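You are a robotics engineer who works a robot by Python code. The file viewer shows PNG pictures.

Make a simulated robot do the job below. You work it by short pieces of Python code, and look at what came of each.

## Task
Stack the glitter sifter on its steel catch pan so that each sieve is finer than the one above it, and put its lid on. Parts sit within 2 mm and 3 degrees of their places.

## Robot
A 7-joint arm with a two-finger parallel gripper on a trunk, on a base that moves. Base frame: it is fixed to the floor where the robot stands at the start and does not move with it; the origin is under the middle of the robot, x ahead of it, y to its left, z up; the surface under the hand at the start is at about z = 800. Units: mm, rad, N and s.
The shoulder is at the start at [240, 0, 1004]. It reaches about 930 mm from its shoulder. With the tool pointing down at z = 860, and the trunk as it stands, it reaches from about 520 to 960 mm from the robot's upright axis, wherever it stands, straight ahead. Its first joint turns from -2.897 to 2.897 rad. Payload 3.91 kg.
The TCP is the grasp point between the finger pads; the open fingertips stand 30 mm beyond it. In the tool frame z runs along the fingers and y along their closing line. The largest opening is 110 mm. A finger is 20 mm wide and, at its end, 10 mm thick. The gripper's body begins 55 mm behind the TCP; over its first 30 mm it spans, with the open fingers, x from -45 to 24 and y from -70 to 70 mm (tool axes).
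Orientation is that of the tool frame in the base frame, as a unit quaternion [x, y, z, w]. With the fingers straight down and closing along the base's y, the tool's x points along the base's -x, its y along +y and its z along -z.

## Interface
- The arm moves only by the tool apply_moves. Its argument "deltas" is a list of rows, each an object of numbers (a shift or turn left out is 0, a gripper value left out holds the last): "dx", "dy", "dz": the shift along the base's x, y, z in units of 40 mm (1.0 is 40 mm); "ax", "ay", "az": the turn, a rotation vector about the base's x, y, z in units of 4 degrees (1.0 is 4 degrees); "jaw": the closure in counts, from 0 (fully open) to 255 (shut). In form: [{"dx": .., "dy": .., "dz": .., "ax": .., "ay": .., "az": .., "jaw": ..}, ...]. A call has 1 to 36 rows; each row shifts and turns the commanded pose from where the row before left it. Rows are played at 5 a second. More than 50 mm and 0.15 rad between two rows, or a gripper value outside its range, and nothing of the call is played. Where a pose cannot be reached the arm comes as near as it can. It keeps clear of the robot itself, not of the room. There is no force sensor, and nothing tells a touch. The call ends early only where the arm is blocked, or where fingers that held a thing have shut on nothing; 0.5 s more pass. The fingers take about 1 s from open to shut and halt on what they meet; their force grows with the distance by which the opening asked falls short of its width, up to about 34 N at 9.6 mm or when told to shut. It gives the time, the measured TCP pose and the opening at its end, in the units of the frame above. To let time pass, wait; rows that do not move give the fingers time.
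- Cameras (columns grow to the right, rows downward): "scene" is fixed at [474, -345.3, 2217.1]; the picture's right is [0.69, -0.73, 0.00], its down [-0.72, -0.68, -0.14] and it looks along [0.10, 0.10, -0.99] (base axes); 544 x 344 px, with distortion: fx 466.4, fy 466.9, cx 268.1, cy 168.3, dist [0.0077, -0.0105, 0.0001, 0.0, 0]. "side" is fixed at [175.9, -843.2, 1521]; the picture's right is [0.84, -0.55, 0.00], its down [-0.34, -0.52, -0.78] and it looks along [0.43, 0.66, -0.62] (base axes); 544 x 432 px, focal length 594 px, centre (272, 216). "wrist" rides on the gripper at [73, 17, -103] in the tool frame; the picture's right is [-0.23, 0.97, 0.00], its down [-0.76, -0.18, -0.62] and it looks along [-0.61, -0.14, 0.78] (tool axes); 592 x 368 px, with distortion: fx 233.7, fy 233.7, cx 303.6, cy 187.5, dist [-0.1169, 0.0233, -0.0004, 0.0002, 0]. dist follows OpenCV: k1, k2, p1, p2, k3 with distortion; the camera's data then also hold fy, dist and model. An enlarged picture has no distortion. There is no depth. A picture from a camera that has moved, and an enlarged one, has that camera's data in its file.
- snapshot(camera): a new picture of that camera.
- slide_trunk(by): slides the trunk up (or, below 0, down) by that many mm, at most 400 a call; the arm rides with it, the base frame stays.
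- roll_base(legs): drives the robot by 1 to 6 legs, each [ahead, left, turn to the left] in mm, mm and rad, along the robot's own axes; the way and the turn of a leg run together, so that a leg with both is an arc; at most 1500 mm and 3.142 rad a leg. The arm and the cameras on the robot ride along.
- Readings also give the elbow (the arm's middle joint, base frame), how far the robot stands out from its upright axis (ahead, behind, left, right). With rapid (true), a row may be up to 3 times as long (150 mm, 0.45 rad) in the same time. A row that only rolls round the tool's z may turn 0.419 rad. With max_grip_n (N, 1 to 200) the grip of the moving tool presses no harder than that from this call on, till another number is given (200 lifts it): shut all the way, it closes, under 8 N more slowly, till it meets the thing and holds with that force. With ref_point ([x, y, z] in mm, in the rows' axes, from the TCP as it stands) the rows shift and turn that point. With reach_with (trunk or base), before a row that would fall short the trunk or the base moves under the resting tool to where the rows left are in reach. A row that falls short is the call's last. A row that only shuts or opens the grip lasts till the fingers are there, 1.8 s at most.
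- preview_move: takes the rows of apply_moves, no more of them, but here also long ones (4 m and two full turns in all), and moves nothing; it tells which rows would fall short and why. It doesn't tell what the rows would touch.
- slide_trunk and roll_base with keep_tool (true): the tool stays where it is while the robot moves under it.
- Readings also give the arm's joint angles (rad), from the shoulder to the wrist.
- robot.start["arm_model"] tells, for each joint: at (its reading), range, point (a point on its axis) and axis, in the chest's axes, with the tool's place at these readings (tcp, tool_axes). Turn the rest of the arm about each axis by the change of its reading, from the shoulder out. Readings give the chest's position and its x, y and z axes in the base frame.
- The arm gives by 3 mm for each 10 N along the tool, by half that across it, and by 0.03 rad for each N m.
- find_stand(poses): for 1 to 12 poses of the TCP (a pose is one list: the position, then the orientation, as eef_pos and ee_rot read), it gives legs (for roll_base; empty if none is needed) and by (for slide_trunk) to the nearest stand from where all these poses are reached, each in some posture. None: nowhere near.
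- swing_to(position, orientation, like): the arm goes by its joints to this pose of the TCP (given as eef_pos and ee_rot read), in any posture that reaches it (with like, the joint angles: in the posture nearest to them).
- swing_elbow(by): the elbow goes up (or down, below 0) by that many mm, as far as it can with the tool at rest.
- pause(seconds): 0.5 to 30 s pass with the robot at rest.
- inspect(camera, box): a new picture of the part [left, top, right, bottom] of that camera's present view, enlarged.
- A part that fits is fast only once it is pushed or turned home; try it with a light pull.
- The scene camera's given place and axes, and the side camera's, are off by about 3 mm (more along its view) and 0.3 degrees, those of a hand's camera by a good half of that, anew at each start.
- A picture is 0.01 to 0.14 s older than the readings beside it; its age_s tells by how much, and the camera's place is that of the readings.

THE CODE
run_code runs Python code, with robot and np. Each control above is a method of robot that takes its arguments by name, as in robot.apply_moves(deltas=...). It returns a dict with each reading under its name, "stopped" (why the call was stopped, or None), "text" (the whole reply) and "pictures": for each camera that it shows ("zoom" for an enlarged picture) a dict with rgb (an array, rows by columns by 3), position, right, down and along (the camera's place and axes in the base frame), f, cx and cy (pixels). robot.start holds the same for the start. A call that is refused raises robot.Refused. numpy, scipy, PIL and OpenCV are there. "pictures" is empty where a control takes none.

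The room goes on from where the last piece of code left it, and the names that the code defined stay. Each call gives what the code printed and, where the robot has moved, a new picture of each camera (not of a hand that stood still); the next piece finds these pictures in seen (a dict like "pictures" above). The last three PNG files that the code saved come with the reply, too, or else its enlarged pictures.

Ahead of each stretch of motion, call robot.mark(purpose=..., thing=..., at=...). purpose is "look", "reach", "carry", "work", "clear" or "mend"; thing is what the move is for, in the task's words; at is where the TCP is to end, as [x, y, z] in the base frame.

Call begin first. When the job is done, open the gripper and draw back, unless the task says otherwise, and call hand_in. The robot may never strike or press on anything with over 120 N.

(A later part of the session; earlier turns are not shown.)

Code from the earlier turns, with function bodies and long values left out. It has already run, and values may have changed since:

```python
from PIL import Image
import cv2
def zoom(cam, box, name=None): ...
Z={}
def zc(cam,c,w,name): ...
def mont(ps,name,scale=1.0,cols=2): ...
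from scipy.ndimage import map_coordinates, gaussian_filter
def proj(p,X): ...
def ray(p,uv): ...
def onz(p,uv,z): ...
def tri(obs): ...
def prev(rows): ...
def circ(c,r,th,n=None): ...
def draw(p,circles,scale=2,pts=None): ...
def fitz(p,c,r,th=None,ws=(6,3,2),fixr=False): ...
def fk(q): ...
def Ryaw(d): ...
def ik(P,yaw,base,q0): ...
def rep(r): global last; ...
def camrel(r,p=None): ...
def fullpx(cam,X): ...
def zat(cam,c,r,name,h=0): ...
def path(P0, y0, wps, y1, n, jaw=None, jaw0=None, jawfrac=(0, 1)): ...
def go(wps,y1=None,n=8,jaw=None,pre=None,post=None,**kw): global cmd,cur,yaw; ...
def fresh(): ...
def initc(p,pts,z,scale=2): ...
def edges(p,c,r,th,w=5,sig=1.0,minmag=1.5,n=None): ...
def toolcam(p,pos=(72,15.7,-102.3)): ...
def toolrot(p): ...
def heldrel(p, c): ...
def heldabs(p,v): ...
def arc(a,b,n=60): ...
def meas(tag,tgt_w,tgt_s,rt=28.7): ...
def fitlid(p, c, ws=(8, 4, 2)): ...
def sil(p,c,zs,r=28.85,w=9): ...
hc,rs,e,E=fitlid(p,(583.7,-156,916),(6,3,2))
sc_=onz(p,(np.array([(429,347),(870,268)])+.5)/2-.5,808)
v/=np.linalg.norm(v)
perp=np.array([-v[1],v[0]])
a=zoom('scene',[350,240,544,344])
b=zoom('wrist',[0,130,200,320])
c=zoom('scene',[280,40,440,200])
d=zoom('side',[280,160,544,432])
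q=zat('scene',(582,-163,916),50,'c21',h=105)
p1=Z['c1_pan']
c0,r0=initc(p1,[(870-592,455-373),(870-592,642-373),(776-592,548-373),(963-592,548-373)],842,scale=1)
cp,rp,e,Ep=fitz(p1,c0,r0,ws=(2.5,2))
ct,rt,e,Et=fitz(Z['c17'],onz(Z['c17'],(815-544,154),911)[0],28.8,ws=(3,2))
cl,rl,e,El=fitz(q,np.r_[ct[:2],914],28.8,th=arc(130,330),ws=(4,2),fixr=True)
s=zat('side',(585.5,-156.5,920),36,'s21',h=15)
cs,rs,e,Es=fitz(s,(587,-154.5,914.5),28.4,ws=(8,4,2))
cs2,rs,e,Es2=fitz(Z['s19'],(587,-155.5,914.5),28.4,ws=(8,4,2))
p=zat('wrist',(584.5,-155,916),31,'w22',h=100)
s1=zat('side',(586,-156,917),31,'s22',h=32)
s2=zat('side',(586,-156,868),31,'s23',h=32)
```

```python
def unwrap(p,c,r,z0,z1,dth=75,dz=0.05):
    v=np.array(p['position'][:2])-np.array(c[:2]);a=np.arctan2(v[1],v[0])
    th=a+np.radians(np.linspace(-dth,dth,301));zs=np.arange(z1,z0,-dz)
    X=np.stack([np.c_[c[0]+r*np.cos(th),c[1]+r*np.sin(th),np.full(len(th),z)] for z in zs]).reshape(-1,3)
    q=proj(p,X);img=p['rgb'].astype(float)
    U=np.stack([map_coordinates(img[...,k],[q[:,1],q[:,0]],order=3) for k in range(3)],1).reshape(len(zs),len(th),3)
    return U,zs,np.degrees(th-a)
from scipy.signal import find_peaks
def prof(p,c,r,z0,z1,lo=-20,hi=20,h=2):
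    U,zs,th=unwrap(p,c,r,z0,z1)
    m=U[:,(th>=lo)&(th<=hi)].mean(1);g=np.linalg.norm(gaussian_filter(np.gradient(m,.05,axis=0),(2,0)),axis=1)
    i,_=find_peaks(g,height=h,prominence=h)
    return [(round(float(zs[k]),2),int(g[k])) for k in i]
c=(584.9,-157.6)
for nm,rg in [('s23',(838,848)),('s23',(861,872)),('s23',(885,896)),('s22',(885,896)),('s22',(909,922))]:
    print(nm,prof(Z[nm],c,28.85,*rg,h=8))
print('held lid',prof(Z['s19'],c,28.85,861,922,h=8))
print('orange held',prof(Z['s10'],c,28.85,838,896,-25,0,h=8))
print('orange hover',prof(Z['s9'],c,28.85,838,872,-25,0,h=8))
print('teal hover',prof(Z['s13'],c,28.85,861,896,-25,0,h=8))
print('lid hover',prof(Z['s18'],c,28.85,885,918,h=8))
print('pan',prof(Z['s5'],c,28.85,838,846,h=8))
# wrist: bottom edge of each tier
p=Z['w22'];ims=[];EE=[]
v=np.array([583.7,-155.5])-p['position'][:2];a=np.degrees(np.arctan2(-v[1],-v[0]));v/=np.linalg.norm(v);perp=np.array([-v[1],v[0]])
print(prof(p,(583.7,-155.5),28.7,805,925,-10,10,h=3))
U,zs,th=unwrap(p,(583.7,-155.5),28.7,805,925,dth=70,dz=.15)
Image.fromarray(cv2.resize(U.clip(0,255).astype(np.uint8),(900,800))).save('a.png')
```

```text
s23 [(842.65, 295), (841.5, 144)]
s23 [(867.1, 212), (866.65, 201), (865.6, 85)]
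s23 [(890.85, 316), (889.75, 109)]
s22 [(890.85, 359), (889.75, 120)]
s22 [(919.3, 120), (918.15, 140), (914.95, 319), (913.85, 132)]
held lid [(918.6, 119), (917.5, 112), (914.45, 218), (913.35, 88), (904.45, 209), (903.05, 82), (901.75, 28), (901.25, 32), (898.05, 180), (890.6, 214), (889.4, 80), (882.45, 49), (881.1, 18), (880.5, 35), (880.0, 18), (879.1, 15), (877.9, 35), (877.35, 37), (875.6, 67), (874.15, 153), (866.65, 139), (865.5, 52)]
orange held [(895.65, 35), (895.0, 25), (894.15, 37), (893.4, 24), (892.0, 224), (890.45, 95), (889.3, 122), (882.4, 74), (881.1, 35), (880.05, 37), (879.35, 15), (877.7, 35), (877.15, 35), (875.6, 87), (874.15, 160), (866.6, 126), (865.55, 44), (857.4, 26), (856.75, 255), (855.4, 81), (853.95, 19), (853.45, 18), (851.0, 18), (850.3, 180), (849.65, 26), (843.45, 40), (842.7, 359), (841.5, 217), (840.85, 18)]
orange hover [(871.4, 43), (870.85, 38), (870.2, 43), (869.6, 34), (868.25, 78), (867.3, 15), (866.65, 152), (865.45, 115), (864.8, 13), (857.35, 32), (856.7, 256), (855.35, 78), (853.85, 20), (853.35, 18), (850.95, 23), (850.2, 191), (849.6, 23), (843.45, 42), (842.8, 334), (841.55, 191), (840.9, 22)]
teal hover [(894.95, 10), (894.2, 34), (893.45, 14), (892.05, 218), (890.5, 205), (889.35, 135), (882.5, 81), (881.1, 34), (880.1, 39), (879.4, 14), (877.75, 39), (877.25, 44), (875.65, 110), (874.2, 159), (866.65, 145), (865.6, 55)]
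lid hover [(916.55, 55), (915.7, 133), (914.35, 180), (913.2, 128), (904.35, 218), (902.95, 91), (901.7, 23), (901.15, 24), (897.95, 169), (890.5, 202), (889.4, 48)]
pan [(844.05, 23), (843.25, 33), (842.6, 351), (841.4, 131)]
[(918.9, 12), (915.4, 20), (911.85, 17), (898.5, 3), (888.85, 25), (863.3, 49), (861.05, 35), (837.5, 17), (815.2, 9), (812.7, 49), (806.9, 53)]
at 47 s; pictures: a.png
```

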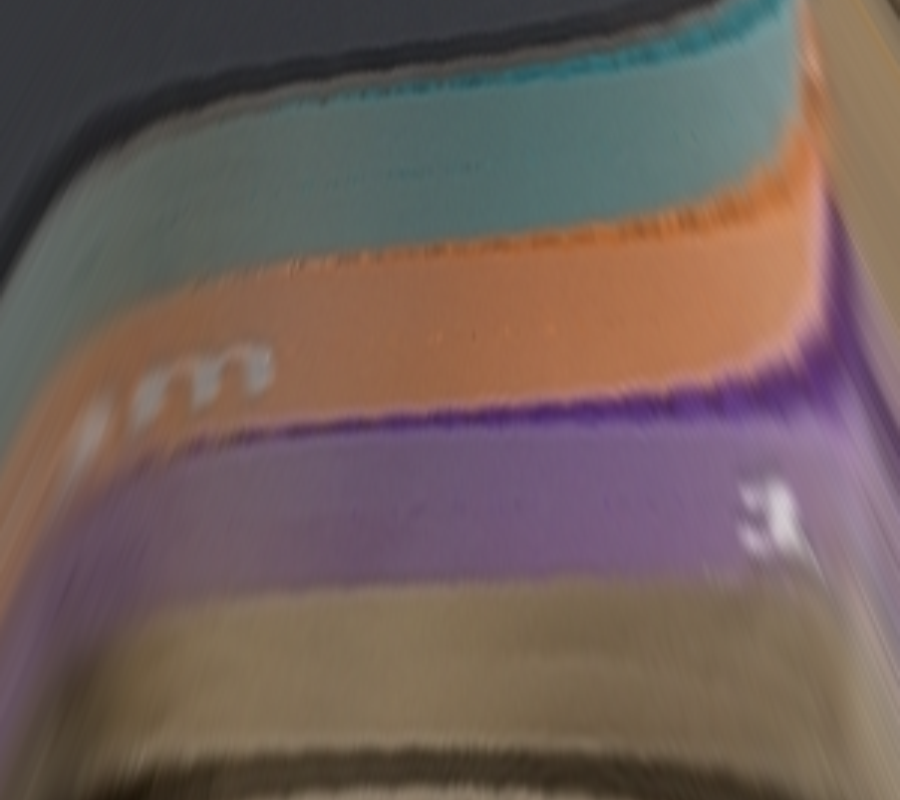

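Request:
hand_in()

```text
Handed in.
```

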